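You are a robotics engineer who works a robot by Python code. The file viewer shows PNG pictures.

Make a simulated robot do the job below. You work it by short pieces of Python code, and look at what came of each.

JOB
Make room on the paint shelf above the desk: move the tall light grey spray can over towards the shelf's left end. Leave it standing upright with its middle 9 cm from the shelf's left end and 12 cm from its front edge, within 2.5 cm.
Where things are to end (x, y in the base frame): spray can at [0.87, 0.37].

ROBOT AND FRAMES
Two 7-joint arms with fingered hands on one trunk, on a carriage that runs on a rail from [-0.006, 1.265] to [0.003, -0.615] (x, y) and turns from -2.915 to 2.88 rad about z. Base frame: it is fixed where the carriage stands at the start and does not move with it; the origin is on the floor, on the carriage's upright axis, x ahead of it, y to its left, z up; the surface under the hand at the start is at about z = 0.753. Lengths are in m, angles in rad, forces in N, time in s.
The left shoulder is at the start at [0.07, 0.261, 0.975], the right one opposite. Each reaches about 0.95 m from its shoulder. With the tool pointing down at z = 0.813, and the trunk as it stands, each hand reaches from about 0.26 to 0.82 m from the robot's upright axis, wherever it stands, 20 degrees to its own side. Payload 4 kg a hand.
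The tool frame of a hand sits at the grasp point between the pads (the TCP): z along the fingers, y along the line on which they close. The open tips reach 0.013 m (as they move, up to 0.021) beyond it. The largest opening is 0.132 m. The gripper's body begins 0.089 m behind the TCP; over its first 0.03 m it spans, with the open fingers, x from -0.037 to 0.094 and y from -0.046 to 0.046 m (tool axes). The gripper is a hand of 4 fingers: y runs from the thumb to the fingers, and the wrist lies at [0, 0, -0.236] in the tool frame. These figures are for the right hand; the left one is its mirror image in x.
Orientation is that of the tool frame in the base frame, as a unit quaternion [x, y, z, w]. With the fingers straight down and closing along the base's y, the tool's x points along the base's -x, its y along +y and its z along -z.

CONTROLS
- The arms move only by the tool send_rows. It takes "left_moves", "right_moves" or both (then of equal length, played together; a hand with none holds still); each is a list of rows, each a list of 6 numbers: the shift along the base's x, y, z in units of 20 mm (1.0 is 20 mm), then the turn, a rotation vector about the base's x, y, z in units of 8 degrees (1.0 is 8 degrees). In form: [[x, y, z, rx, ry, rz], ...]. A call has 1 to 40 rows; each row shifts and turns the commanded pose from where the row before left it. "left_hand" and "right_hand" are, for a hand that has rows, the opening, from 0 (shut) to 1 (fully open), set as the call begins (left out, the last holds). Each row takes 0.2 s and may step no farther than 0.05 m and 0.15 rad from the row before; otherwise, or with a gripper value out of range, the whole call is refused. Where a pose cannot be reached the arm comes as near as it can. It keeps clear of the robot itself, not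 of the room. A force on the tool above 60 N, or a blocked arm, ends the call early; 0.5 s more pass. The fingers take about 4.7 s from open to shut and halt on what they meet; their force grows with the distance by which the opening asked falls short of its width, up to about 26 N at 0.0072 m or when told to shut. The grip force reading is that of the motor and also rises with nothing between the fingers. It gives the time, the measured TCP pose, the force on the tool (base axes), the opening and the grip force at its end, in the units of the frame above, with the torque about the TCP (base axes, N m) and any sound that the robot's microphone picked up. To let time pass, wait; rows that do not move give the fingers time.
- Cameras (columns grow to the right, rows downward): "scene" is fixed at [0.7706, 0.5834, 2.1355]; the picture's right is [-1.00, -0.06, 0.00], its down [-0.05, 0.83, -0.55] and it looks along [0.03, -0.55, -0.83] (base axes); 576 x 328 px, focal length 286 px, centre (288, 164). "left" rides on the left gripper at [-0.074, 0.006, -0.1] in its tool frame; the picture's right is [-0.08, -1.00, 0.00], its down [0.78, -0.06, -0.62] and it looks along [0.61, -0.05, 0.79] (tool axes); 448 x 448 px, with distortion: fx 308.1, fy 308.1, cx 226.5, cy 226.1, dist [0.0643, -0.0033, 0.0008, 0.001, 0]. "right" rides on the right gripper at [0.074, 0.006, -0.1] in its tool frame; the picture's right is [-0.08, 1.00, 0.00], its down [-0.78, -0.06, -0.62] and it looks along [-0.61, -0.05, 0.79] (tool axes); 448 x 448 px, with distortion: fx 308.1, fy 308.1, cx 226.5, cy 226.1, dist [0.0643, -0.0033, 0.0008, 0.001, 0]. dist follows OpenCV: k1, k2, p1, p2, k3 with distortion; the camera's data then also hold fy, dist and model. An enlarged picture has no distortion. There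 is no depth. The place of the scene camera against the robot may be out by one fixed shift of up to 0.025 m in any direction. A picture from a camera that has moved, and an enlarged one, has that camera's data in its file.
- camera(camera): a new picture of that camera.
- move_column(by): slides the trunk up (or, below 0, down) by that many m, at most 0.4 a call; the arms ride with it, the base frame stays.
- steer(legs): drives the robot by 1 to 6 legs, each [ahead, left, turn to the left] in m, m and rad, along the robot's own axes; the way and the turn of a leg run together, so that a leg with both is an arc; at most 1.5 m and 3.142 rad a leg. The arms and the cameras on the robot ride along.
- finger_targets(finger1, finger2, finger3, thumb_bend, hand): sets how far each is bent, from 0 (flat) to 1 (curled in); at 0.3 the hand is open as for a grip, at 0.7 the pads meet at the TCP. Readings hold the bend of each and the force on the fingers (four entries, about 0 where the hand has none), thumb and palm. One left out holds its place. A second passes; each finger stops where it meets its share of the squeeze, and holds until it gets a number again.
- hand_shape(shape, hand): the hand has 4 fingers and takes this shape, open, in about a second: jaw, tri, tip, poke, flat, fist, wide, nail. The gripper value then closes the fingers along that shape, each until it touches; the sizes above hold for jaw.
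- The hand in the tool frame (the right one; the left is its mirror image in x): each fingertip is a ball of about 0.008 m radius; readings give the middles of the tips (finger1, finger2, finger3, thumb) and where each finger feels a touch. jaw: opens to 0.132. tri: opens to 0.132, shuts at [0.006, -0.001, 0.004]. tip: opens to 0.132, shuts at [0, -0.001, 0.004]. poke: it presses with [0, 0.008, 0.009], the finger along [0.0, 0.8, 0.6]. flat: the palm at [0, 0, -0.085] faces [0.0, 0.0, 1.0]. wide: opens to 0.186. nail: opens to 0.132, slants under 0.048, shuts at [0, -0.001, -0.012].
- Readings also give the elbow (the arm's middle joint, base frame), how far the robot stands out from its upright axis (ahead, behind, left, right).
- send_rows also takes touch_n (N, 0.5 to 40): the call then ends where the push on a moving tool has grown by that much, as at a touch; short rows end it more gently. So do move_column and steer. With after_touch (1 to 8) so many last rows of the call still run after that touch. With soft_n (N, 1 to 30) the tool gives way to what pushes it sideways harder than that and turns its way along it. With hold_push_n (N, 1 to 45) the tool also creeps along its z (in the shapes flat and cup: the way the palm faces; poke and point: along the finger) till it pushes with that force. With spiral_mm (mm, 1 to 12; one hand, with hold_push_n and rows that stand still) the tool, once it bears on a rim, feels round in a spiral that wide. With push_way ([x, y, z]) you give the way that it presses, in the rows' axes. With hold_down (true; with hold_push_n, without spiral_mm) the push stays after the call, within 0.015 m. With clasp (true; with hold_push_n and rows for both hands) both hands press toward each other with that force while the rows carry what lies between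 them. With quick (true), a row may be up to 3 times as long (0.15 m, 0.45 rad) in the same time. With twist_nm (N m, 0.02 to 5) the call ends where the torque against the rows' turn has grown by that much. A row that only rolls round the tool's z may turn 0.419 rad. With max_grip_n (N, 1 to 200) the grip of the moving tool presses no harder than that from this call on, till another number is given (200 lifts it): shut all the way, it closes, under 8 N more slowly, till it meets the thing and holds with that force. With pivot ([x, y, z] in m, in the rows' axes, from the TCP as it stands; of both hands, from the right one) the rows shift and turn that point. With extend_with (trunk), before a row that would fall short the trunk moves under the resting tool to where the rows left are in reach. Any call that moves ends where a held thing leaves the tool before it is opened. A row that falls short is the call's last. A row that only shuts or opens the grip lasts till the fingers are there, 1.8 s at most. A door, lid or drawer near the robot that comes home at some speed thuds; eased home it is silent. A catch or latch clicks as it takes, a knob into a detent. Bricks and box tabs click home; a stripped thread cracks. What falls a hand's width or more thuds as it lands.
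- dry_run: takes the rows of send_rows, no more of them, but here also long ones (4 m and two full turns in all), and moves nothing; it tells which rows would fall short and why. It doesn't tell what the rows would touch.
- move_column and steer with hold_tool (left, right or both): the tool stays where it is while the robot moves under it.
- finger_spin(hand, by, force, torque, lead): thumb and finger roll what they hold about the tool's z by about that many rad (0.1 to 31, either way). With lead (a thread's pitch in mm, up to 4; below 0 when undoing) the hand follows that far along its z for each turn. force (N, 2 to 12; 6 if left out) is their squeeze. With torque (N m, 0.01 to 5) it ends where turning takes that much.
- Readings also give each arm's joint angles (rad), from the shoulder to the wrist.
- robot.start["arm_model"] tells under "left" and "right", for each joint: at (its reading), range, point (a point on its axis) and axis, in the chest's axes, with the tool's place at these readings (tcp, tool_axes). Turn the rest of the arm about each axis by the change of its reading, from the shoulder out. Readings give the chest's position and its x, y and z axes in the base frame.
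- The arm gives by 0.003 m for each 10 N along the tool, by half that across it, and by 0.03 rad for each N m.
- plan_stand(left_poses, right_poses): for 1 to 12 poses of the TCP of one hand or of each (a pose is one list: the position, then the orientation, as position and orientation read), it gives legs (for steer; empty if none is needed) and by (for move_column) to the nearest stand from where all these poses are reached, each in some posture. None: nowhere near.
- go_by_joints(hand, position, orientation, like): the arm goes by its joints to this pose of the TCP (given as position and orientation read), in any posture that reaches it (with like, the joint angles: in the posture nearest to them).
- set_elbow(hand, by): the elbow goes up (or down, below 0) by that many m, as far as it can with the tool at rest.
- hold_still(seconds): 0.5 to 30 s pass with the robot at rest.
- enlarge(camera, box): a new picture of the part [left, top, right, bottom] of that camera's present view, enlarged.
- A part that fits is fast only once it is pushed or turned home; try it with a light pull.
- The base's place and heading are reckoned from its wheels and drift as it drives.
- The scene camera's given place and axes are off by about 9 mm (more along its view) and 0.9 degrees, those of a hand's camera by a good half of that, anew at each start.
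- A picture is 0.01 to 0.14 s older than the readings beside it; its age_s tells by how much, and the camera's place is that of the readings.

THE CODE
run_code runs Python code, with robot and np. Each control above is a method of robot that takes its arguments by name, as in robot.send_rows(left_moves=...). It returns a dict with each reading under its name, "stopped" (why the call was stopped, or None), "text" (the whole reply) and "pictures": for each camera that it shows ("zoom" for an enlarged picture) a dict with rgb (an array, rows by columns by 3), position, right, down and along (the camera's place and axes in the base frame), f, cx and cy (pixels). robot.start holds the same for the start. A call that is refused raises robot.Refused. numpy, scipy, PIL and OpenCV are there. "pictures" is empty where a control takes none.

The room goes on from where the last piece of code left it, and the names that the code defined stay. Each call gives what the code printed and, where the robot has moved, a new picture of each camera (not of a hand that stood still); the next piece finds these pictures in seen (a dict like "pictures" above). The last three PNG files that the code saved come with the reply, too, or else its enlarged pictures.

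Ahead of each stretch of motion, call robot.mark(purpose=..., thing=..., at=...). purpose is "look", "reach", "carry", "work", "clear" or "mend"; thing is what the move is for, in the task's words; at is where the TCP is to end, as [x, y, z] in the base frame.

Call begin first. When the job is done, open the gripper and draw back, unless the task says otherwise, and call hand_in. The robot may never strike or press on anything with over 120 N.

Request:
begin()

```text
The code runs in /workdir/runs/start0.
clock: 0.0
left_position: [0.5164, 0.4266, 1.1379]
left_orientation: [0.0, 1.0, 0.001, 0.001]
left_ft_force: [-0.3, 0.2, -0.5]
left_wrist_torque: [0.04, -0.05, 0.02]
left_finger_gap: 0.1317
left_grip_force: 0.0
left_shape: jaw
left_bend: [0.3, 0.3, 0.3, 0.3]
left_finger forces: [0.1, 0.0, 0.1, 0.1, 0.0, 0.1]
left_fingertips: [[-0.0235, 0.0748, 0.0051], [0.0001, 0.0749, 0.0048], [0.0229, 0.0745, 0.0043], [-0.0004, -0.0769, 0.004]]
left_joint angles: [-0.339, 2.555, 0.328, 1.052, -0.672, 1.836, -1.613]
left_elbow: [0.2028, 0.4569, 1.2612]
right_position: [0.6186, -0.0916, 0.9869]
right_orientation: [0.0, 1.0, -0.001, 0.0]
right_ft_force: [-0.2, 0.6, -0.1]
right_wrist_torque: [0.0, -0.01, -0.01]
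right_finger_gap: 0.132
right_grip_force: 0.0
right_shape: jaw
right_bend: [0.3, 0.3, 0.3, 0.3]
right_finger forces: [0.0, 0.1, 0.0, 0.0, 0.1, 0.1]
right_fingertips: [[0.0227, 0.0742, 0.005], [-0.0005, 0.0734, 0.0046], [-0.023, 0.0739, 0.0053], [0.0004, -0.0754, 0.0034]]
right_joint angles: [1.843, 0.237, -1.283, 0.948, -1.552, 2.009, 2.325]
right_elbow: [0.4228, -0.3216, 1.0841]
trunk travel left (down, up): [-0.452, 0.488]
robot x, y, heading: [0.0027, -0.0014, 0.006]
stands out: [0.718, 0.219, 1.475, 0.826]
chest position: [-0.0001, 0.0001, 0.9741]
chest axes: [[1.0, 0.0, 0.0], [0.0, 1.0, 0.0], [0.0, 0.0, 1.0]]
at 0 s; pictures: scene, right, left
```

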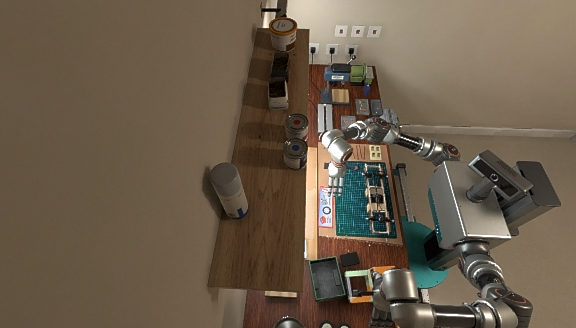

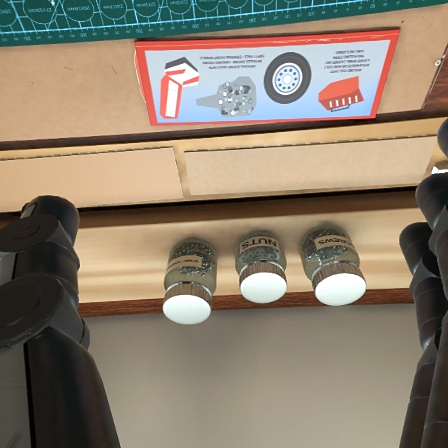

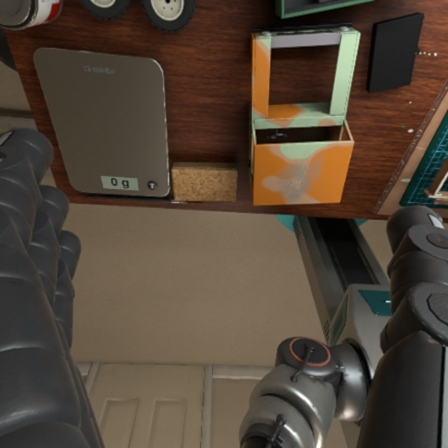

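```python
from PIL import Image
import json
for k,v in robot.start.items():
    if k not in('pictures','text'): print(k, v)
for c,p in robot.start['pictures'].items():
    print(c, {k:v for k,v in p.items() if k!='rgb'})
z=robot.enlarge(camera='scene', box=[180,130,330,310])
p=z['pictures']['zoom']; print({k:v for k,v in p.items() if k!='rgb'}, p['rgb'].shape)
Z1=p
Image.fromarray(p['rgb']).save('z1.png')
z=robot.enlarge(camera='scene', box=[200,150,270,230])
Z2=z['pictures']['zoom']; Image.fromarray(Z2['rgb']).save('z2.png')
z=robot.enlarge(camera='scene', box=[190,0,420,200])
Z3=z['pictures']['zoom']; Image.fromarray(Z3['rgb']).save('z3.png')
```

```text
stopped None
clock 0.0
left_position [0.5164, 0.4266, 1.1379]
left_orientation [0.0, 1.0, 0.001, 0.001]
left_ft_force [-0.3, 0.2, -0.5]
left_wrist_torque [0.04, -0.05, 0.02]
left_finger_gap 0.1317
left_grip_force 0.0
left_shape jaw
left_bend [0.3, 0.3, 0.3, 0.3]
left_finger forces [0.1, 0.0, 0.1, 0.1, 0.0, 0.1]
left_fingertips [[-0.0235, 0.0748, 0.0051], [0.0001, 0.0749, 0.0048], [0.0229, 0.0745, 0.0043], [-0.0004, -0.0769, 0.004]]
left_joint angles [-0.339, 2.555, 0.328, 1.052, -0.672, 1.836, -1.613]
left_elbow [0.2028, 0.4569, 1.2612]
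right_position [0.6186, -0.0916, 0.9869]
right_orientation [0.0, 1.0, -0.001, 0.0]
right_ft_force [-0.2, 0.6, -0.1]
right_wrist_torque [0.0, -0.01, -0.01]
right_finger_gap 0.132
right_grip_force 0.0
right_shape jaw
right_bend [0.3, 0.3, 0.3, 0.3]
right_finger forces [0.0, 0.1, 0.0, 0.0, 0.1, 0.1]
right_fingertips [[0.0227, 0.0742, 0.005], [-0.0005, 0.0734, 0.0046], [-0.023, 0.0739, 0.0053], [0.0004, -0.0754, 0.0034]]
right_joint angles [1.843, 0.237, -1.283, 0.948, -1.552, 2.009, 2.325]
right_elbow [0.4228, -0.3216, 1.0841]
trunk travel left (down, up) [-0.452, 0.488]
robot x, y, heading [0.0027, -0.0014, 0.006]
stands out [0.718, 0.219, 1.475, 0.826]
chest position [-0.0001, 0.0001, 0.9741]
chest axes [[1.0, 0.0, 0.0], [0.0, 1.0, 0.0], [0.0, 0.0, 1.0]]
arm_model {'left': {'at': [-0.33772, 2.55516, 0.32742, 1.05313, -0.67213, 1.83609, -1.61338], 'range': [[-1.15192, 2.96706], [-0.40143, 2.56563], [-2.56563, 2.56563], [0.03491, 2.51327], [-2.86234, 2.86234], [-2.00713, 2.00713], [-3.00197, 3.00197]], 'point': [[0.07, 0.1879, 0.0], [0.07, 0.261, 0.0], [0.1009, 0.3229, 0.0878], [0.2027, 0.4588, 0.2882], [0.2974, 0.4824, 0.3396], [0.5168, 0.4269, 0.3985], [0.5168, 0.4269, 0.3435]], 'axis': [[0.0, -1.0, 0.0], [0.9435, 0.0, -0.3314], [-0.276, -0.5534, -0.7859], [0.1298, 0.7887, -0.601], [-0.9642, -0.041, -0.2621], [-0.0425, 0.9991, -0.0001], [0.0, 0.0001, 1.0]], 'slides': [False, False, False, False, False, False, False], 'tcp': [0.5168, 0.4269, 0.1621], 'tool_axes': [[-1.0, 0.0001, 0.0], [0.0001, 1.0, -0.0001], [0.0, -0.0001, -1.0]]}, 'right': {'at': [1.84324, 0.23771, -1.28334, 0.94806, -1.55125, 2.00835, 2.32425], 'range': [[-1.15192, 2.96706], [-0.40143, 2.56563], [-2.56563, 2.56563], [0.03491, 2.51327], [-2.86234, 2.86234], [-2.00713, 2.00713], [-3.00197, 3.00197]], 'point':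 [[0.07, -0.1879, 0.0], [0.07, -0.261, 0.0], [0.1746, -0.2874, 0.0292], [0.4232, -0.3196, 0.1079], [0.5143, -0.2771, 0.1532], [0.6184, -0.0907, 0.2485], [0.6184, -0.0907, 0.1935]], 'axis': [[0.0, -1.0, 0.0], [0.2691, 0.0, -0.9631], [0.936, -0.2356, 0.2615], [-0.3224, -0.2756, 0.9056], [0.6607, 0.6196, 0.4237], [-0.6841, 0.7294, 0.0001], [-0.0001, 0.0001, -1.0]], 'slides': [False, False, False, False, False, False, False], 'tcp': [0.6184, -0.0907, 0.0121], 'tool_axes': [[-1.0, 0.0, 0.0001], [0.0, 1.0, 0.0001], [-0.0001, 0.0001, -1.0]]}}
scene {'position': array([0.7706, 0.5834, 2.1355]), 'right': array([-0.998 , -0.0625,  0.    ]), 'down': array([-0.0521,  0.832 , -0.5523]), 'along': array([ 0.0345, -0.5512, -0.8336]), 'f': 285.8, 'cx': 288.0, 'cy': 164.0, 'age_s': 0.024}
right {'position': array([ 0.5439, -0.0853,  1.088 ]), 'right': array([ 7.71e-02,  9.97e-01, -1.00e-04]), 'down': array([ 0.7846, -0.0605,  0.617 ]), 'along': array([ 0.6152, -0.0476, -0.787 ]), 'f': 308.1, 'cx': 226.5, 'cy': 226.1, 'fy': 308.1, 'dist': array([ 0.0643, -0.0033,  0.0008,  0.001 ,  0.    ]), 'model': 'radial', 'age_s': 0.04}
left {'position': array([0.5902, 0.4337, 1.2375]), 'right': array([ 0.0773, -0.997 ,  0.0013]), 'down': array([-0.785 , -0.0601,  0.6167]), 'along': array([-0.6147, -0.0487, -0.7872]), 'f': 308.1, 'cx': 226.5, 'cy': 226.1, 'fy': 308.1, 'dist': array([ 0.0643, -0.0033,  0.0008,  0.001 ,  0.    ]), 'model': 'radial', 'age_s': 0.039}
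{'position': array([0.7706, 0.5834, 2.1355]), 'right': array([-0.998 , -0.0625,  0.    ]), 'down': array([-0.0521,  0.832 , -0.5523]), 'along': array([ 0.0345, -0.5512, -0.8336]), 'f': 520.7, 'cx': 348.1, 'cy': 62.0, 'age_s': 0.024} (328, 576, 3)
at 0 s; pictures: z1.png, z2.png, z3.png
```

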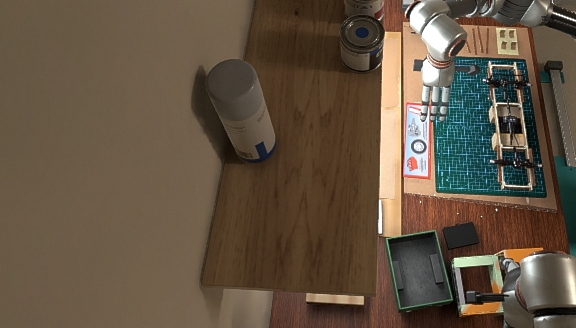

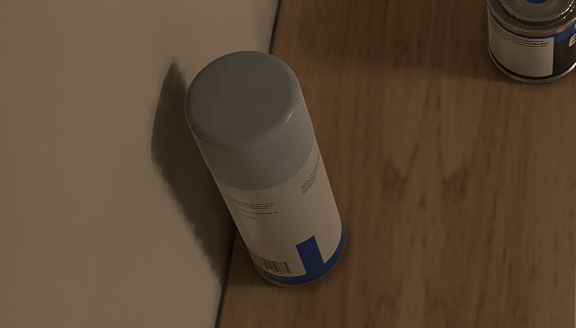

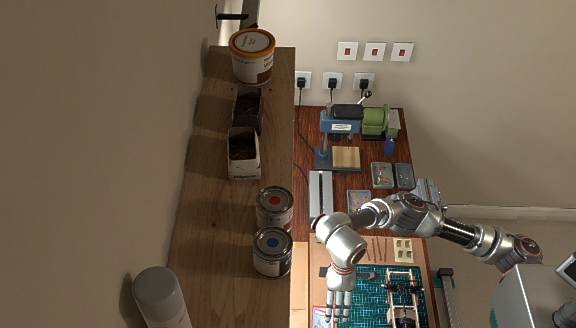

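```python
def zoom(cam,box,name,scale=2):
    z=robot.enlarge(camera=cam, box=box)['pictures']['zoom']
    im=Image.fromarray(z['rgb']); im=im.resize((im.width*scale,im.height*scale),Image.BICUBIC)
    a=np.array(im).astype(float); a=255*(a/255)**0.65
    Image.fromarray(a.astype(np.uint8)).save(name)
    print(name,{k:v for k,v in z.items() if k!='rgb'},z['rgb'].shape)
    return z
A=zoom('scene',[195,255,325,320],'a.png')
B=zoom('scene',[205,158,255,225],'b.png')
C=zoom('scene',[150,0,576,328],'c.png')
```

```text
a.png {'position': array([0.7706, 0.5834, 2.1355]), 'right': array([-0.998 , -0.0625,  0.    ]), 'down': array([-0.0521,  0.832 , -0.5523]), 'along': array([ 0.0345, -0.5512, -0.8336]), 'f': 1266.2, 'cx': 412.1, 'cy': -383.2, 'age_s': 0.024} (328, 576, 3)
b.png {'position': array([0.7706, 0.5834, 2.1355]), 'right': array([-0.998 , -0.0625,  0.    ]), 'down': array([-0.0521,  0.832 , -0.5523]), 'along': array([ 0.0345, -0.5512, -0.8336]), 'f': 1399.0, 'cx': 571.9, 'cy': 29.4, 'age_s': 0.024} (328, 576, 3)
c.png {'position': array([0.7706, 0.5834, 2.1355]), 'right': array([-0.998 , -0.0625,  0.    ]), 'down': array([-0.0521,  0.832 , -0.5523]), 'along': array([ 0.0345, -0.5512, -0.8336]), 'f': 285.8, 'cx': 288.0, 'cy': 164.0, 'age_s': 0.024} (328, 576, 3)
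at 0 s; pictures: a.png, b.png, c.png
```

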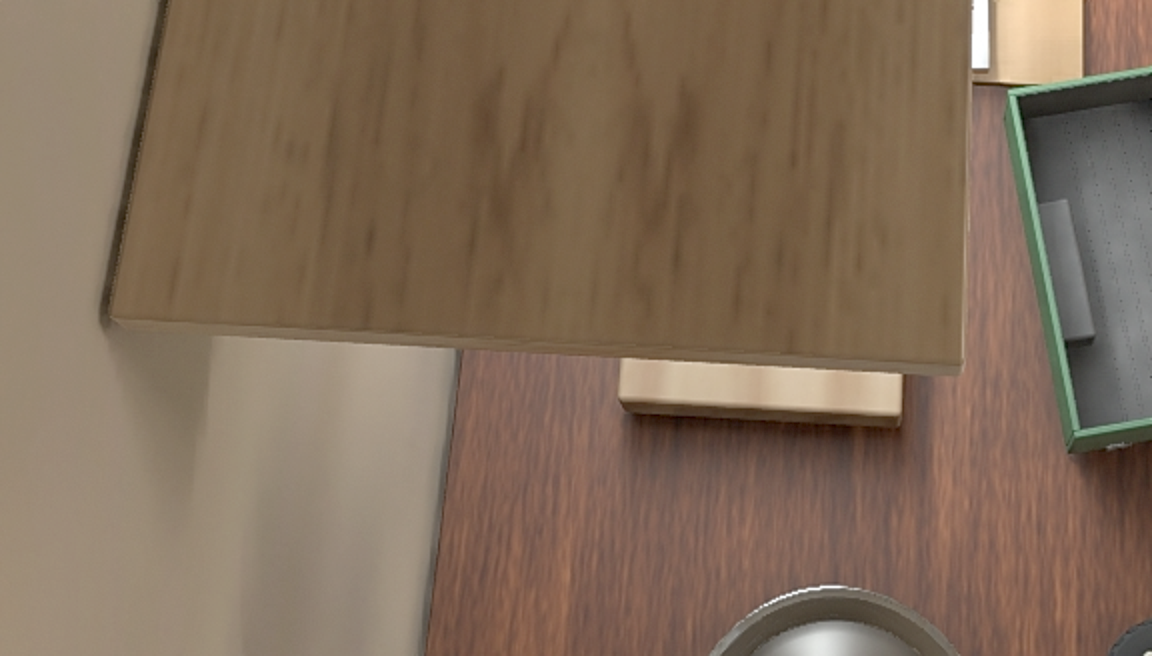

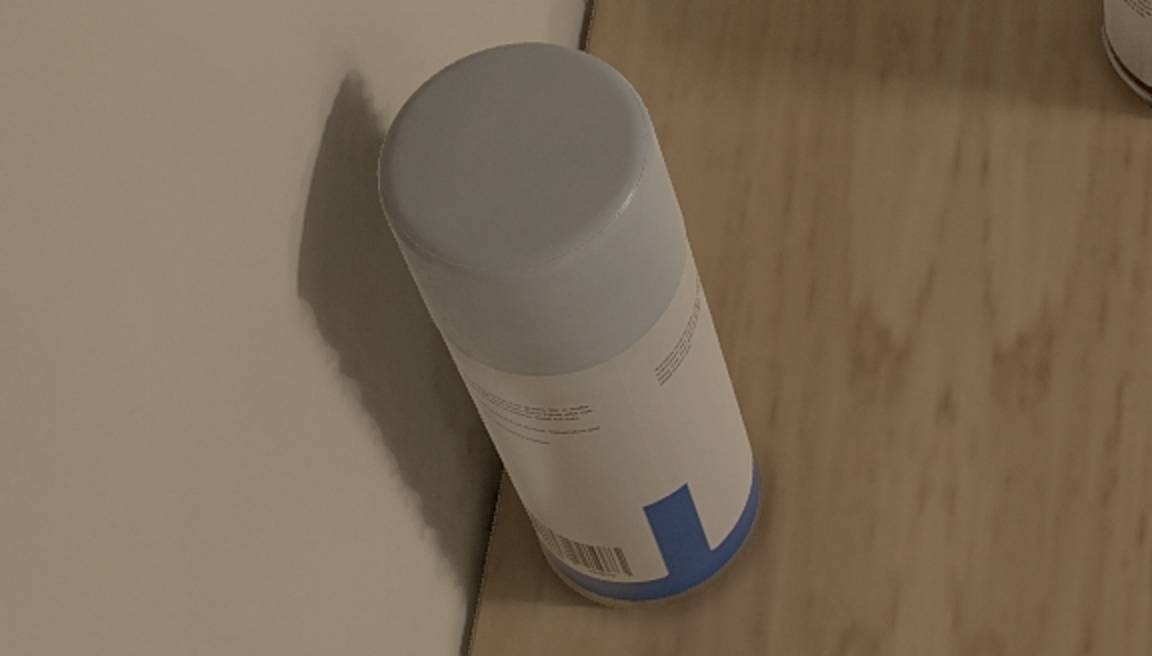

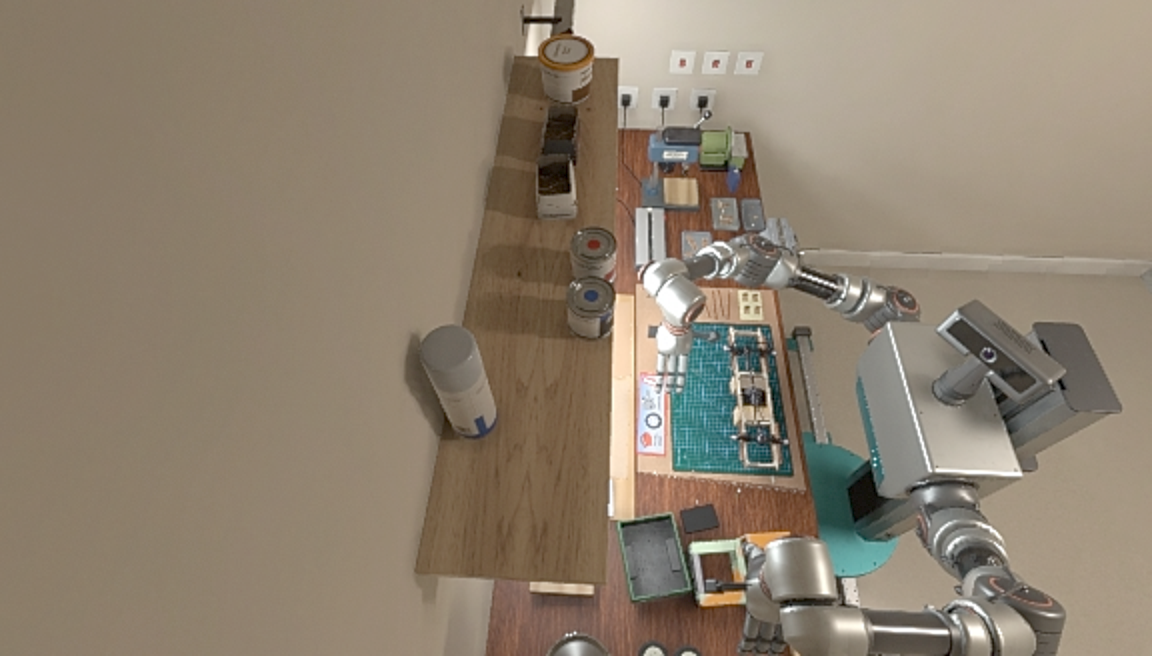

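```python
import cv2
def ray(p,u,v):
    if 'dist' in p and p.get('dist') is not None:
        K=np.array([[p['f'],0,p['cx']],[0,p.get('fy',p['f']),p['cy']],[0,0,1]])
        x,y=cv2.undistortPoints(np.array([[[u,v]]],float),K,np.array(p['dist'])).ravel()
    else:
        x,y=(u-p['cx'])/p['f'],(v-p['cy'])/p['f']
    d=x*np.array(p['right'])+y*np.array(p['down'])+np.array(p['along'])
    return np.array(p['position']),d/np.linalg.norm(d)
def hit(p,u,v,val,ax=2):
    o,d=ray(p,u,v); return o+d*(val-o[ax])/d[ax]
def proj(p,X):
    d=np.array(X)-p['position']; x,y,z=d@p['right'],d@p['down'],d@p['along']
    x/=z;y/=z
    if p.get('dist') is not None:
        k1,k2,p1,p2,k3=p['dist']; r=x*x+y*y; s=1+k1*r+k2*r*r
        x,y=x*s+2*p1*x*y+p2*(r+2*x*x), y*s+p1*(r+2*y*y)+2*p2*x*y
    return np.array([p['cx']+p['f']*x,p['cy']+p['f']*y])
np.set_printoptions(precision=4,suppress=True)
S=robot.start['pictures']['scene']
for z in [1.2,1.25,1.3,1.35,1.4,1.45,1.5]:
    print(z,'FL',hit(A,963/2,362/2,z),'BL',hit(A,112/2,317/2,z),'FR',hit(S,309,29,z),'BR',hit(S,257.5,28.5,z),'can',hit(B,648/2,512/2,z))
print('desk back',hit(A,460/2,352/2,.753),hit(A,425/2,650/2,.753))
print(proj(S,robot.start['left_position'])*2,proj(S,robot.start['right_position'])*2)
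for t in robot.start['right_fingertips']:
    X=np.array(robot.start['right_position'])+np.array(t)*[-1,1,-1]; print(proj(S,X)*2)
```

```text
1.2 FL [0.733  0.4241 1.2   ] BL [1.0267 0.428  1.2   ] FR [ 0.7474 -0.9664  1.2   ] BR [ 1.0417 -0.953   1.2   ] can [0.9762 0.1726 1.2   ]
1.25 FL [0.735  0.4326 1.25  ] BL [1.013  0.4363 1.25  ] FR [ 0.7486 -0.8836  1.25  ] BR [ 1.0272 -0.8709  1.25  ] can [0.9652 0.1945 1.25  ]
1.3 FL [0.737  0.4411 1.3   ] BL [0.9993 0.4446 1.3   ] FR [ 0.7499 -0.8007  1.3   ] BR [ 1.0127 -0.7887  1.3   ] can [0.9543 0.2165 1.3   ]
1.35 FL [0.739  0.4496 1.35  ] BL [0.9856 0.4529 1.35  ] FR [ 0.7511 -0.7179  1.35  ] BR [ 0.9983 -0.7066  1.35  ] can [0.9433 0.2384 1.35  ]
1.4 FL [0.741  0.4581 1.4   ] BL [0.9719 0.4613 1.4   ] FR [ 0.7523 -0.6351  1.4   ] BR [ 0.9838 -0.6245  1.4   ] can [0.9323 0.2604 1.4   ]
1.45 FL [0.743  0.4666 1.45  ] BL [0.9583 0.4696 1.45  ] FR [ 0.7536 -0.5522  1.45  ] BR [ 0.9693 -0.5424  1.45  ] can [0.9213 0.2824 1.45  ]
1.5 FL [0.745  0.4752 1.5   ] BL [0.9446 0.4779 1.5   ] FR [ 0.7548 -0.4694  1.5   ] BR [ 0.9548 -0.4603  1.5   ] can [0.9103 0.3043 1.5   ]
desk back [0.9695 0.3592 0.753 ] [0.9675 0.4914 0.753 ]
[741.6426 600.6814] [659.6855 362.8285]
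[670.1287 393.019 ]
[659.8066 392.0431]
[649.7629 391.8253]
[659.1067 336.2928]
at 0 s; pictures: none, as the robot has not moved
```

```python
from scipy.spatial.transform import Rotation as Rot
Rg=Rot.from_matrix(np.array([[0,0,-1],[0,1,0],[1,0,0]]).T.astype(float))
qg=Rg.as_quat(); print(qg, Rg.as_matrix())
poses=[list(p)+list(qg) for p in ([0.68,0.27,1.52],[0.935,0.26,1.49],[0.87,0.37,1.51],[0.68,0.37,1.5])]
print(robot.plan_stand(left_poses=poses)['text'])
Rr=robot.start['pictures']['right']
print(hit(Rr,120,314,.753),hit(Rr,400,303,.753))
print('right wrist front',hit(S,637/2,275/2,1.22))
D=zoom('scene',[280,105,400,205],'a.png')
E=zoom('scene',[340,240,520,328],'b.png')
```

```text
[0.     0.7071 0.     0.7071] [[ 0.  0.  1.]
 [ 0.  1.  0.]
 [-1.  0.  0.]]
legs: [[0.0, 0.0, -0.262]]
by: 0.4
[ 0.9864 -0.3067  0.753 ] [0.9902 0.1701 0.753 ]
right wrist front [ 0.692  -0.1597  1.22  ]
a.png {'position': array([0.7706, 0.5834, 2.1355]), 'right': array([-0.998 , -0.0625,  0.    ]), 'down': array([-0.0521,  0.832 , -0.5523]), 'along': array([ 0.0345, -0.5512, -0.8336]), 'f': 937.3, 'cx': 117.4, 'cy': 193.5, 'age_s': 0.024} (328, 576, 3)
b.png {'position': array([0.7706, 0.5834, 2.1355]), 'right': array([-0.998 , -0.0625,  0.    ]), 'down': array([-0.0521,  0.832 , -0.5523]), 'along': array([ 0.0345, -0.5512, -0.8336]), 'f': 914.5, 'cx': -166.4, 'cy': -196.8, 'age_s': 0.024} (328, 576, 3)
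at 0 s; pictures: scene, a.png, b.png
```

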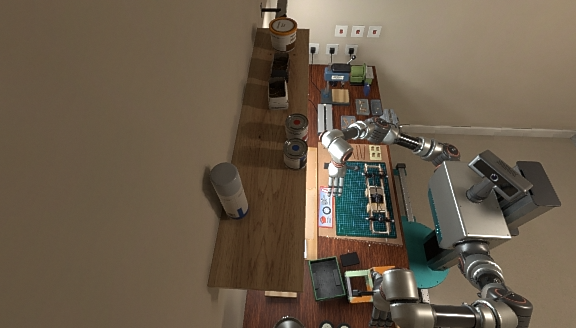

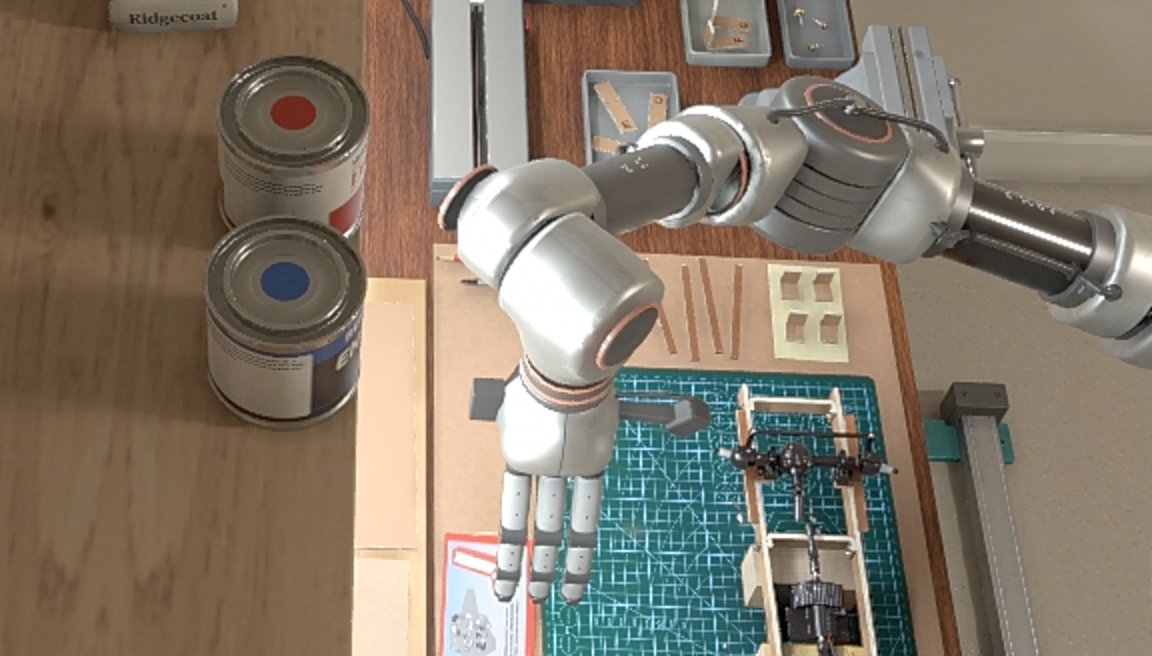

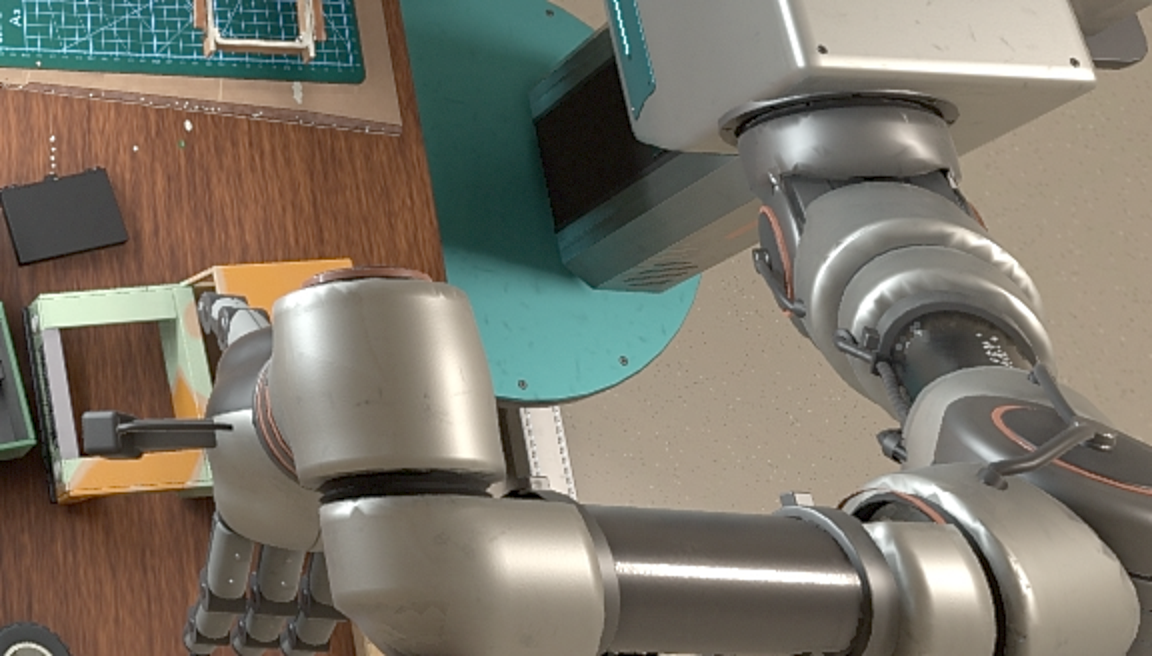

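```python
def seg(p0,R0,p1,R1,n,ease=False):
    p0=np.array(p0,float);p1=np.array(p1,float)
    rv=(R1*R0.inv()).as_rotvec()
    t=np.linspace(0,1,n+1)
    if ease: t=0.5*t+0.5*(3*t**2-2*t**3)
    return [list((p1-p0)*d/0.02)+list(np.degrees(rv)*d/8) for d in np.diff(t)]
p0=np.array(robot.start['left_position'])+[0,0,0.4]; R0=Rot.from_quat(robot.start['left_orientation'])
rows=seg(p0,R0,[0.68,0.26,1.52],Rg,14)+seg([0.68,0.26,1.52],Rg,[0.945,0.26,1.49],Rg,8)+seg([0.945,0.26,1.49],Rg,[0.87,0.37,1.51],Rg,5)+seg([0.87,0.37,1.51],Rg,[0.68,0.37,1.5],Rg,6)
print(robot.dry_run(left_moves=rows)['text'])
for p in poses: print(p[:3],robot.plan_stand(left_poses=[p])['text'])
```

```text
left hand would fall short: row 21, 22 (row 21: joint 1, 2 at its end (1 is at the shoulder); short by 0.018 m and 0.0 rad; another posture of the arm reaches the last pose; with extend_with the robot looks for a place from which the rows are in reach)
left fingertips at the last pose, as now bent (base frame): [[0.685, 0.444, 1.121], [0.685, 0.444, 1.098], [0.685, 0.444, 1.075], [0.684, 0.294, 1.098]]
[0.68, 0.27, 1.52] legs: []
by: 0.2
[0.935, 0.26, 1.49] legs: [[0.0, 0.0, -0.262]]
by: 0.4
[0.87, 0.37, 1.51] legs: [[0.0, 0.0, -0.262]]
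by: 0.3
[0.68, 0.37, 1.5] legs: []
by: 0.1
at 0 s; pictures: scene
```

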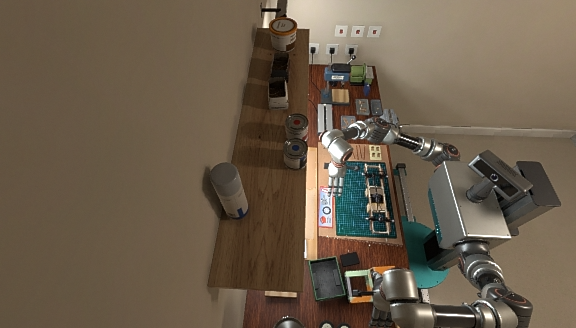

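```python
robot.mark(purpose='reach',thing='tall light grey spray can',at=[0.93,0.26,1.49])
r=robot.move_column(by=0.4); print(r['text'])
```

```text
clock: 5.5
left_position: [0.5155, 0.4265, 1.5371]
left_orientation: [0.0, 1.0, 0.001, 0.001]
left_ft_force: [-0.1, -0.2, -0.9]
left_wrist_torque: [-0.01, -0.01, 0.01]
left_finger_gap: 0.1317
left_grip_force: 0.1
left_shape: jaw
left_bend: [0.3, 0.3, 0.3, 0.3]
left_finger forces: [0.0, 0.0, 0.0, 0.0, 0.0, 0.1]
left_fingertips: [[-0.0235, 0.0748, 0.0051], [0.0001, 0.0749, 0.0048], [0.0229, 0.0745, 0.0043], [-0.0004, -0.0769, 0.004]]
left_joint angles: [-0.337, 2.555, 0.326, 1.054, -0.672, 1.836, -1.614]
left_elbow: [0.2025, 0.4584, 1.6641]
right_position: [0.6188, -0.0904, 1.3867]
right_orientation: [0.0, 1.0, -0.001, 0.0]
right_ft_force: [0.0, 0.3, -0.2]
right_wrist_torque: [0.01, 0.04, 0.02]
right_finger_gap: 0.132
right_grip_force: 0.1
right_shape: jaw
right_bend: [0.3, 0.3, 0.3, 0.3]
right_finger forces: [0.0, 0.0, 0.1, 0.0, 0.0, 0.0]
right_fingertips: [[0.0227, 0.0742, 0.005], [-0.0005, 0.0734, 0.0046], [-0.023, 0.0739, 0.0053], [0.0004, -0.0754, 0.0034]]
right_joint angles: [1.843, 0.239, -1.288, 0.951, -1.546, 2.005, 2.327]
right_elbow: [0.4242, -0.3187, 1.4828]
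trunk travel left (down, up): [-0.852, 0.088]
robot x, y, heading: [0.0027, -0.0014, 0.006]
stands out: [0.718, 0.218, 1.475, 0.826]
chest position: [-0.0004, -0.0006, 1.3745]
chest axes: [[1.0, 0.0, -0.0001], [0.0, 1.0, 0.0], [0.0001, 0.0, 1.0]]
at 5 s; pictures: scene, right, left
```

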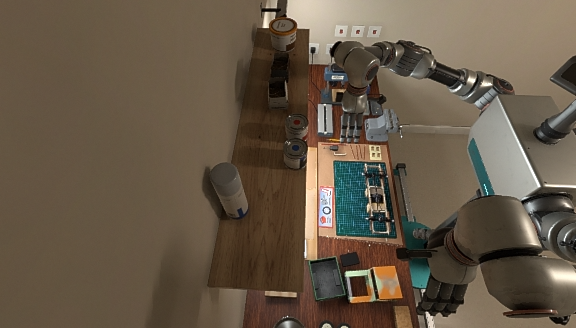

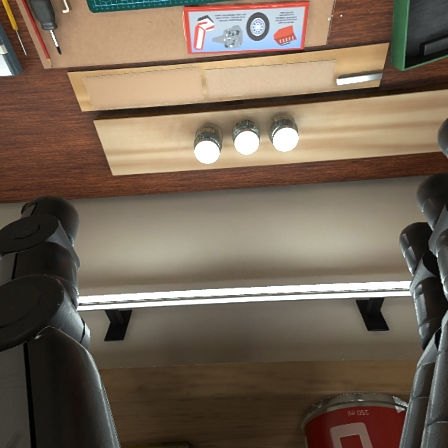

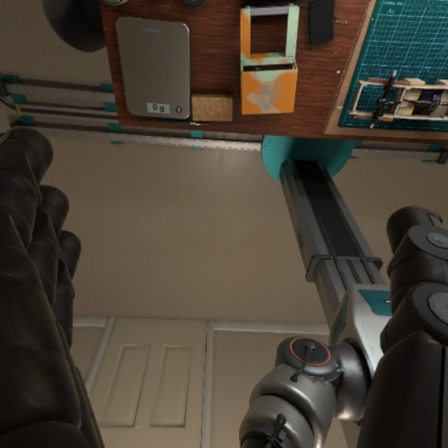

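```python
F=zoom('right',[220,300,420,448],'a.png')
Rr=seen['right']
for uv in [(250,364),(250,395),(355,393)]:
    print(uv,hit(Rr,*uv,0.75,0))
```

```text
a.png {'position': array([ 0.5442, -0.0841,  1.4881]), 'right': array([ 0.0789,  0.9969, -0.0002]), 'down': array([ 0.7857, -0.0621,  0.6156]), 'along': array([ 0.6136, -0.0487, -0.7881]), 'f': 709.7, 'cx': 14.9, 'cy': -58.7, 'age_s': 0.045} (448, 448, 3)
(250, 364) [ 0.75   -0.0844  1.3781]
(250, 395) [ 0.75   -0.0856  1.3978]
(355, 393) [ 0.75   -0.0215  1.3978]
at 5 s; pictures: a.png
```

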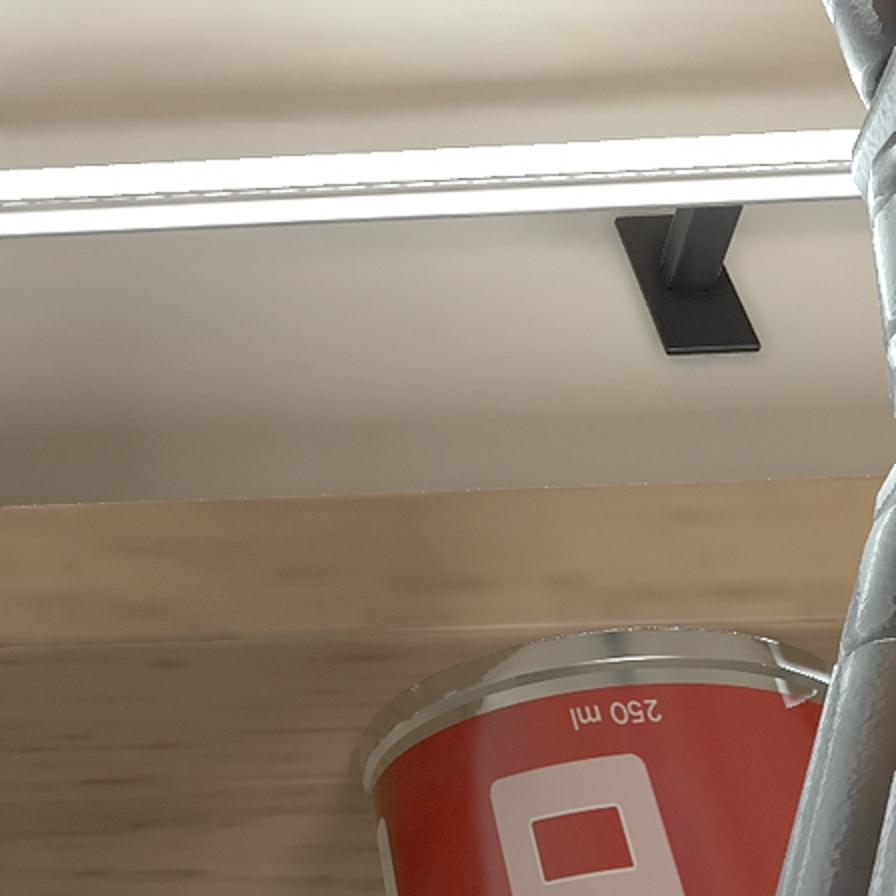

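```python
print(hit(F,200/2,640/2,0.75,0),hit(F,200/2,499/2,0.75,0))
T=Rot.from_rotvec([0,0,0.262])
p0=np.array(r['left_position']); R0=Rot.from_quat(r['left_orientation'])
W=[T.apply(p) for p in ([0.75,0.26,1.51],[0.95,0.26,1.49],[0.87,0.37,1.51],[0.70,0.37,1.5])]
RT=T*Rg
rows=seg(p0,R0,W[0],RT,14)+seg(W[0],RT,W[1],RT,8)+seg(W[1],RT,W[2],RT,5)+seg(W[2],RT,W[3],RT,6)
print(robot.dry_run(left_moves=rows)['text'])
# can fit in the scene picture
from scipy.optimize import least_squares
def circ(c,rad,z,n=360):
    a=np.linspace(0,2*np.pi,n); return np.c_[c[0]+rad*np.cos(a),c[1]+rad*np.sin(a),np.full(n,z)]
bot=np.array([[549,563],[580,592],[620,605],[670,603],[720,577],[750,540],[760,500]])/2
top=np.array([[379,180],[392,120],[440,68],[520,42],[590,54],[635,90]])/2
def res(x):
    b=np.array([proj(B,X) for X in circ(x[:2],x[2],1.40)]); t=np.array([proj(B,X) for X in circ(x[:2],x[2]-0.001,x[3])])
    return [np.linalg.norm(b-q,axis=1).min() for q in bot]+[np.linalg.norm(t-q,axis=1).min() for q in top]
s=least_squares(res,[0.932,0.26,0.033,1.58],diff_step=1e-4); print(s.x,s.fun)
```

```text
[ 0.75   -0.0767  1.3973] [ 0.75   -0.0747  1.3769]
every row is in reach
left fingertips at the last pose, as now bent (base frame): [[0.566, 0.612, 1.523], [0.566, 0.612, 1.5], [0.566, 0.612, 1.477], [0.604, 0.466, 1.501]]
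[0.934  0.2578 0.0319 1.5908] [2.0184 1.8386 1.586  0.1757 1.1426 2.173  2.1145 1.9112 1.4285 1.0946
 0.7387 1.5547 1.8883]
at 5 s; pictures: scene
```

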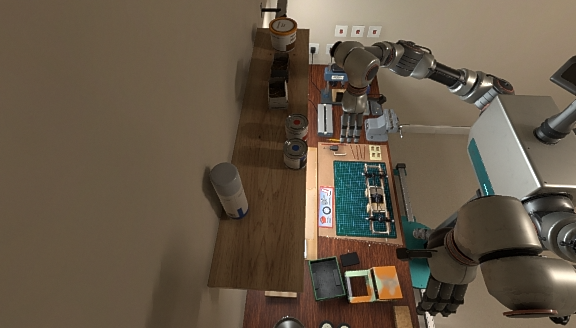

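```python
robot.mark(purpose='reach',thing='tall light grey spray can',at=[0.94,0.26,1.49])
r=robot.steer(legs=[[0,0,-0.262]]); print(r['stopped'],r['left_position'],r['left_orientation'],r['robot x, y, heading'])
def cur(r): return np.array(r['left_position']),Rot.from_quat(r['left_orientation'])
def show(r): print('stopped',r['stopped']); print('\n'.join(l for l in r['text'].split('\n') if not l.startswith('right_')))
if r['stopped'] is None:
    p0,R0=cur(r)
    rows=seg(p0,R0,[0.75,0.26,1.505],Rg,16,ease=True)
    d=robot.dry_run(left_moves=rows)['text']; print(d)
    if d.startswith('every'):
        r=robot.send_rows(left_moves=rows); show(r)
```

```text
None [0.6082, 0.2785, 1.5381] [0.129, 0.992, 0.0, 0.0] [0.0012, 0.001, -0.258]
every row is in reach
left fingertips at the last pose, as now bent (base frame): [[0.755, 0.335, 1.527], [0.755, 0.335, 1.504], [0.755, 0.335, 1.481], [0.754, 0.185, 1.504]]
stopped None
clock: 11.0
left_position: [0.7503, 0.2605, 1.5048]
left_orientation: [0.001, 0.707, 0.0, 0.708]
left_ft_force: [-0.9, 0.2, -0.8]
left_wrist_torque: [-0.01, 0.01, -0.01]
left_finger_gap: 0.1318
left_grip_force: 0.2
left_shape: jaw
left_bend: [0.3, 0.3, 0.3, 0.3]
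left_finger forces: [0.0, 0.1, 0.0, 0.0, 0.0, 0.1]
left_fingertips: [[-0.0235, 0.0748, 0.0051], [0.0001, 0.0749, 0.0048], [0.0229, 0.0745, 0.0043], [-0.0004, -0.0769, 0.004]]
left_joint angles: [-0.267, 2.169, 0.513, 2.028, -2.62, 0.925, 0.12]
left_elbow: [0.2906, 0.5008, 1.5821]
left joints allow a turn about the tool's z of: [3.665, -3.316]
trunk travel left (down, up): [-0.852, 0.088]
robot x, y, heading: [0.0012, 0.0011, -0.258]
stands out: [0.718, 0.503, 1.456, 0.828]
chest position: [-0.0005, -0.0007, 1.3738]
chest axes: [[0.9664, -0.2569, 0.0001], [0.2569, 0.9664, 0.0003], [-0.0002, -0.0002, 1.0]]
at 11 s; pictures: scene, right, left
```

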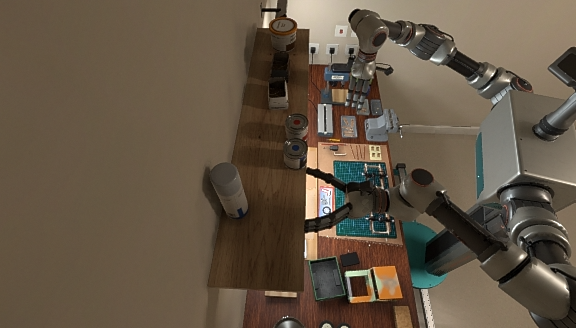

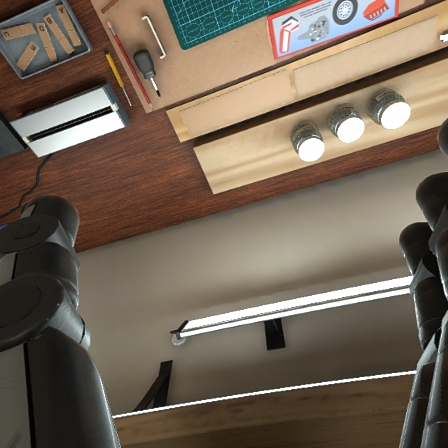

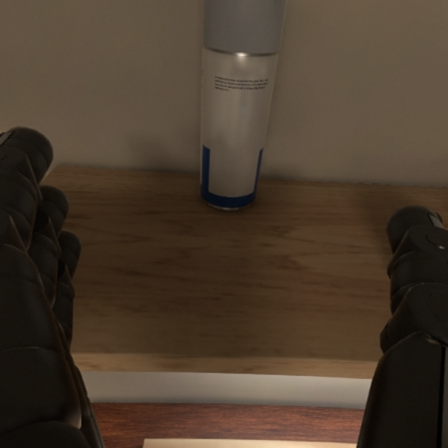

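```python
L1=seen['left']
G=zoom('left',[170,120,290,240],'a.png')
H=zoom('left',[0,0,448,448],'b.png')
I=zoom('scene',[200,150,380,250],'c.png')
for n,uv in dict(front1=(100,353),front2=(350,360),BL=(58,164),back=(400,185),canfront=(228,211)).items(): print(n,hit(L1,*uv,1.398))
```

```text
a.png {'position': array([0.6498, 0.2668, 1.5773]), 'right': array([-0.0013, -0.997 ,  0.0763]), 'down': array([-0.6146, -0.0594, -0.7866]), 'along': array([ 0.7889, -0.0479, -0.6127]), 'f': 1153.7, 'cx': 211.1, 'cy': 395.3, 'age_s': 0.036} (448, 448, 3)
b.png {'position': array([0.6498, 0.2668, 1.5773]), 'right': array([-0.0013, -0.997 ,  0.0763]), 'down': array([-0.6146, -0.0594, -0.7866]), 'along': array([ 0.7889, -0.0479, -0.6127]), 'f': 317.7, 'cx': 226.7, 'cy': 226.2, 'age_s': 0.036} (448, 448, 3)
c.png {'position': array([0.7706, 0.5834, 2.1355]), 'right': array([-0.998 , -0.0625,  0.    ]), 'down': array([-0.0521,  0.832 , -0.5523]), 'along': array([ 0.0345, -0.5512, -0.8336]), 'f': 914.5, 'cx': 281.6, 'cy': 48.8, 'age_s': 0.021} (328, 576, 3)
front1 [0.7509 0.3283 1.398 ]
front2 [0.7529 0.1761 1.398 ]
BL [0.978  0.4465 1.398 ]
back [0.9828 0.0408 1.398 ]
canfront [0.9057 0.2512 1.398 ]
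at 11 s; pictures: a.png, b.png, c.png
```

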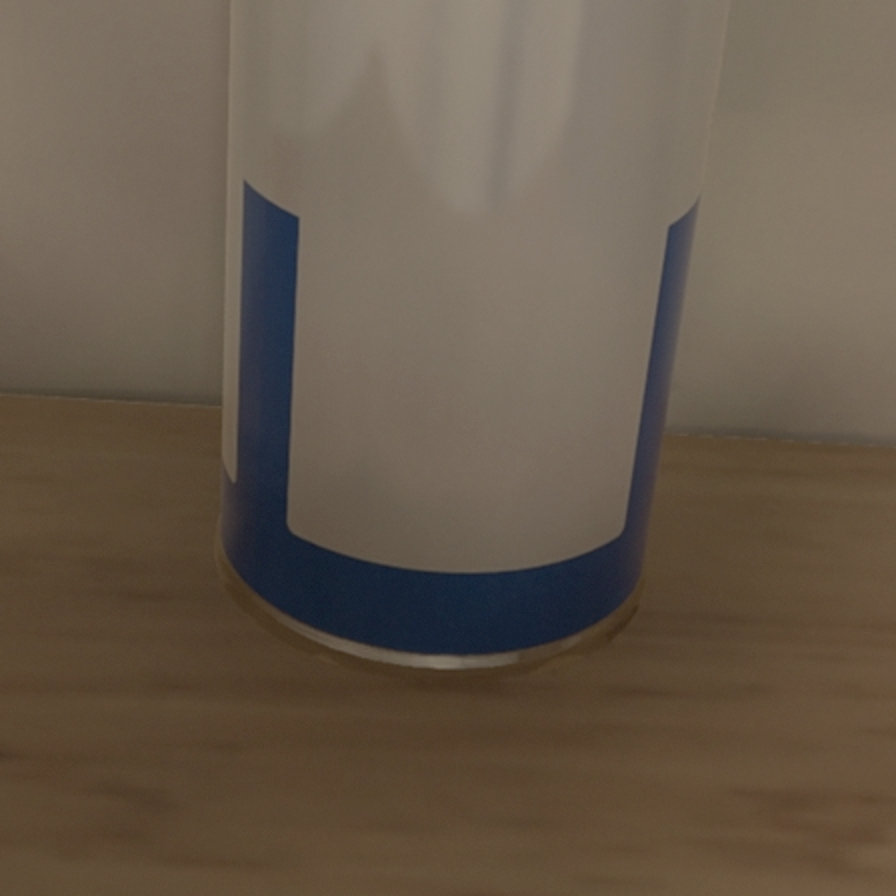

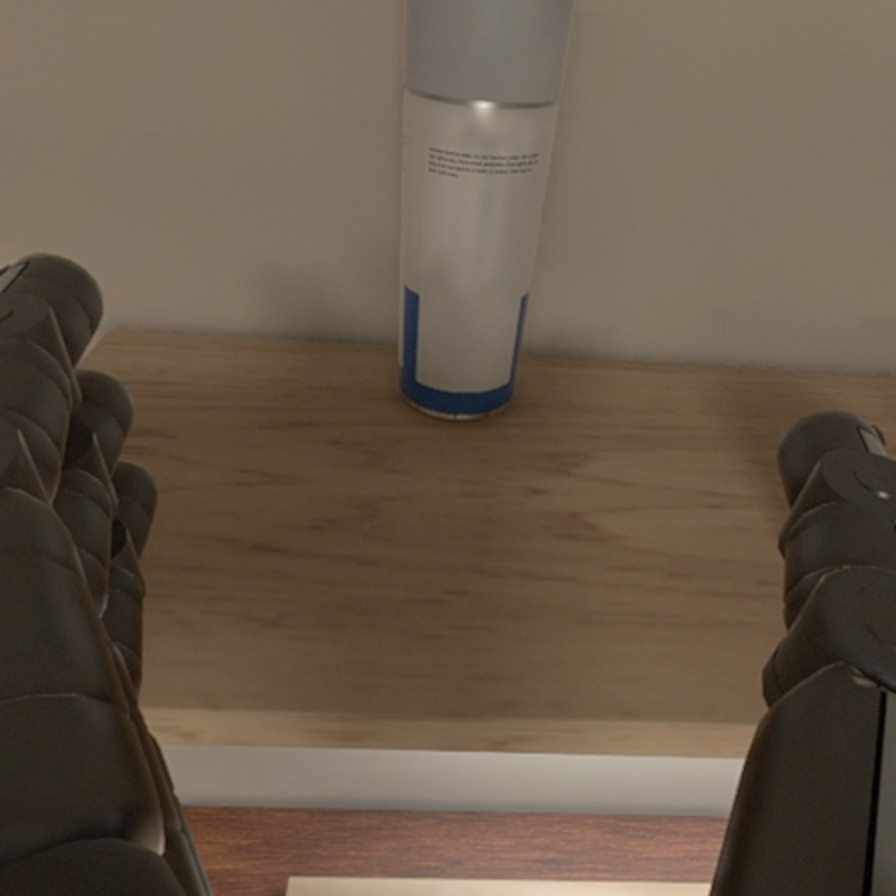

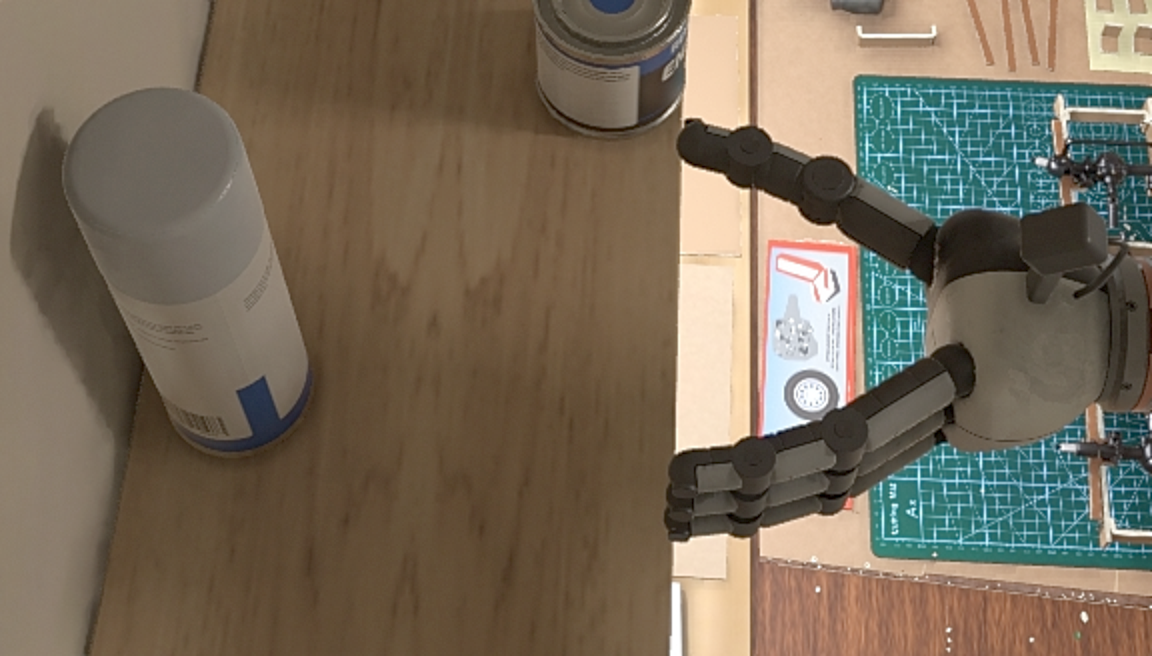

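```python
p0,R0=cur(r)
tips=[p0+R0.apply(t) for t in r['left_fingertips']]
for t in tips: print(t,proj(I,t)*2,proj(H,t)*2)
print('thumb',hit(I,697/2,145/2,tips[3][2]),'f1',hit(I,688/2,470/2,tips[0][2]))
print('can front',hit(G,440/2,675/2,1.398))
for uv in [(224,300),(683,300),(229,50),(722,50)]:
    o,d=ray(G,uv[0]/2,uv[1]/2); print(uv,np.arctan2(d[1],d[0]),hit(G,uv[0]/2,uv[1]/2,0.939,0))
print('BL',hit(H,110/2,328/2,1.398),hit(H,82/2,362/2,1.398),'front',hit(H,200/2,710/2,1.398),hit(H,700/2,722/2,1.398))
print('cap',hit(H,482/2,102/2,0.906,0))
print('blue tin',hit(I,610/2,136/2,1.398))
```

```text
[0.7555 0.3353 1.5284] [650.3505 466.7179] [ 36.9469 275.947 ]
[0.7552 0.3354 1.5048] [648.4829 492.156 ] [ 74.7879 391.8753]
[0.7547 0.335  1.482 ] [647.3964 514.0998] [105.851  481.9197]
[0.7542 0.1836 1.5051] [664.7082 137.8161] [829.6019 440.6184]
thumb [0.741  0.1862 1.5051] f1 [0.7422 0.3357 1.5284]
can front [0.9064 0.2503 1.398 ]
(224, 300) 0.054713361911061506 [0.939  0.2826 1.4352]
(683, 300) -0.15955676145693914 [0.939  0.2203 1.4399]
(229, 50) 0.05534870113605701 [0.939  0.2828 1.4698]
(722, 50) -0.1592632940720185 [0.939  0.2203 1.4746]
BL [0.9761 0.447  1.398 ] [0.9382 0.4454 1.398 ] front [0.7505 0.3275 1.398 ] [0.753  0.1768 1.398 ]
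cap [0.906  0.2532 1.5374]
blue tin [0.7775 0.1163 1.398 ]
at 11 s; pictures: none, as the robot has not moved
```

```python
Pg=[0.942,0.255,1.483]
robot.mark(purpose='reach',thing='tall light grey spray can',at=Pg)
p0,R0=cur(r)
r=robot.send_rows(left_moves=seg(p0,R0,Pg,Rg,10,ease=True),left_hand=0.8); show(r)
I=zoom('scene',[190,150,310,240],'c.png')
```

```text
stopped None
clock: 13.4
left_position: [0.9439, 0.2562, 1.4815]
left_orientation: [0.0, 0.707, 0.001, 0.707]
left_ft_force: [-0.5, -0.4, 0.0]
left_wrist_torque: [0.01, 0.01, -0.01]
left_finger_gap: 0.1045
left_grip_force: 0.1
left_shape: jaw
left_bend: [0.38, 0.38, 0.38, 0.39]
left_finger forces: [0.1, 0.0, 0.1, 0.0, 0.0, 0.0]
left_fingertips: [[-0.0237, 0.0605, 0.0046], [0.0009, 0.0615, 0.0056], [0.0228, 0.0611, 0.0046], [-0.0003, -0.0621, 0.0044]]
left_joint angles: [-0.812, 2.403, 0.74, 1.309, -2.69, 0.578, 0.155]
left_elbow: [0.4133, 0.4043, 1.5567]
left joints allow a turn about the tool's z of: [3.491, -3.316]
trunk travel left (down, up): [-0.852, 0.088]
robot x, y, heading: [0.0012, 0.0011, -0.258]
stands out: [0.877, 0.503, 1.455, 0.828]
chest position: [0.0004, -0.0002, 1.3742]
chest axes: [[0.9665, -0.2568, -0.0003], [0.2568, 0.9665, -0.0003], [0.0003, 0.0003, 1.0]]
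c.png {'position': array([0.7706, 0.5834, 2.1355]), 'right': array([-0.998 , -0.0625,  0.    ]), 'down': array([-0.0521,  0.832 , -0.5523]), 'along': array([ 0.0345, -0.5512, -0.8336]), 'f': 1041.5, 'cx': 426.5, 'cy': 51.0, 'age_s': 0.022} (328, 576, 3)
at 13 s; pictures: scene, left, c.png
```

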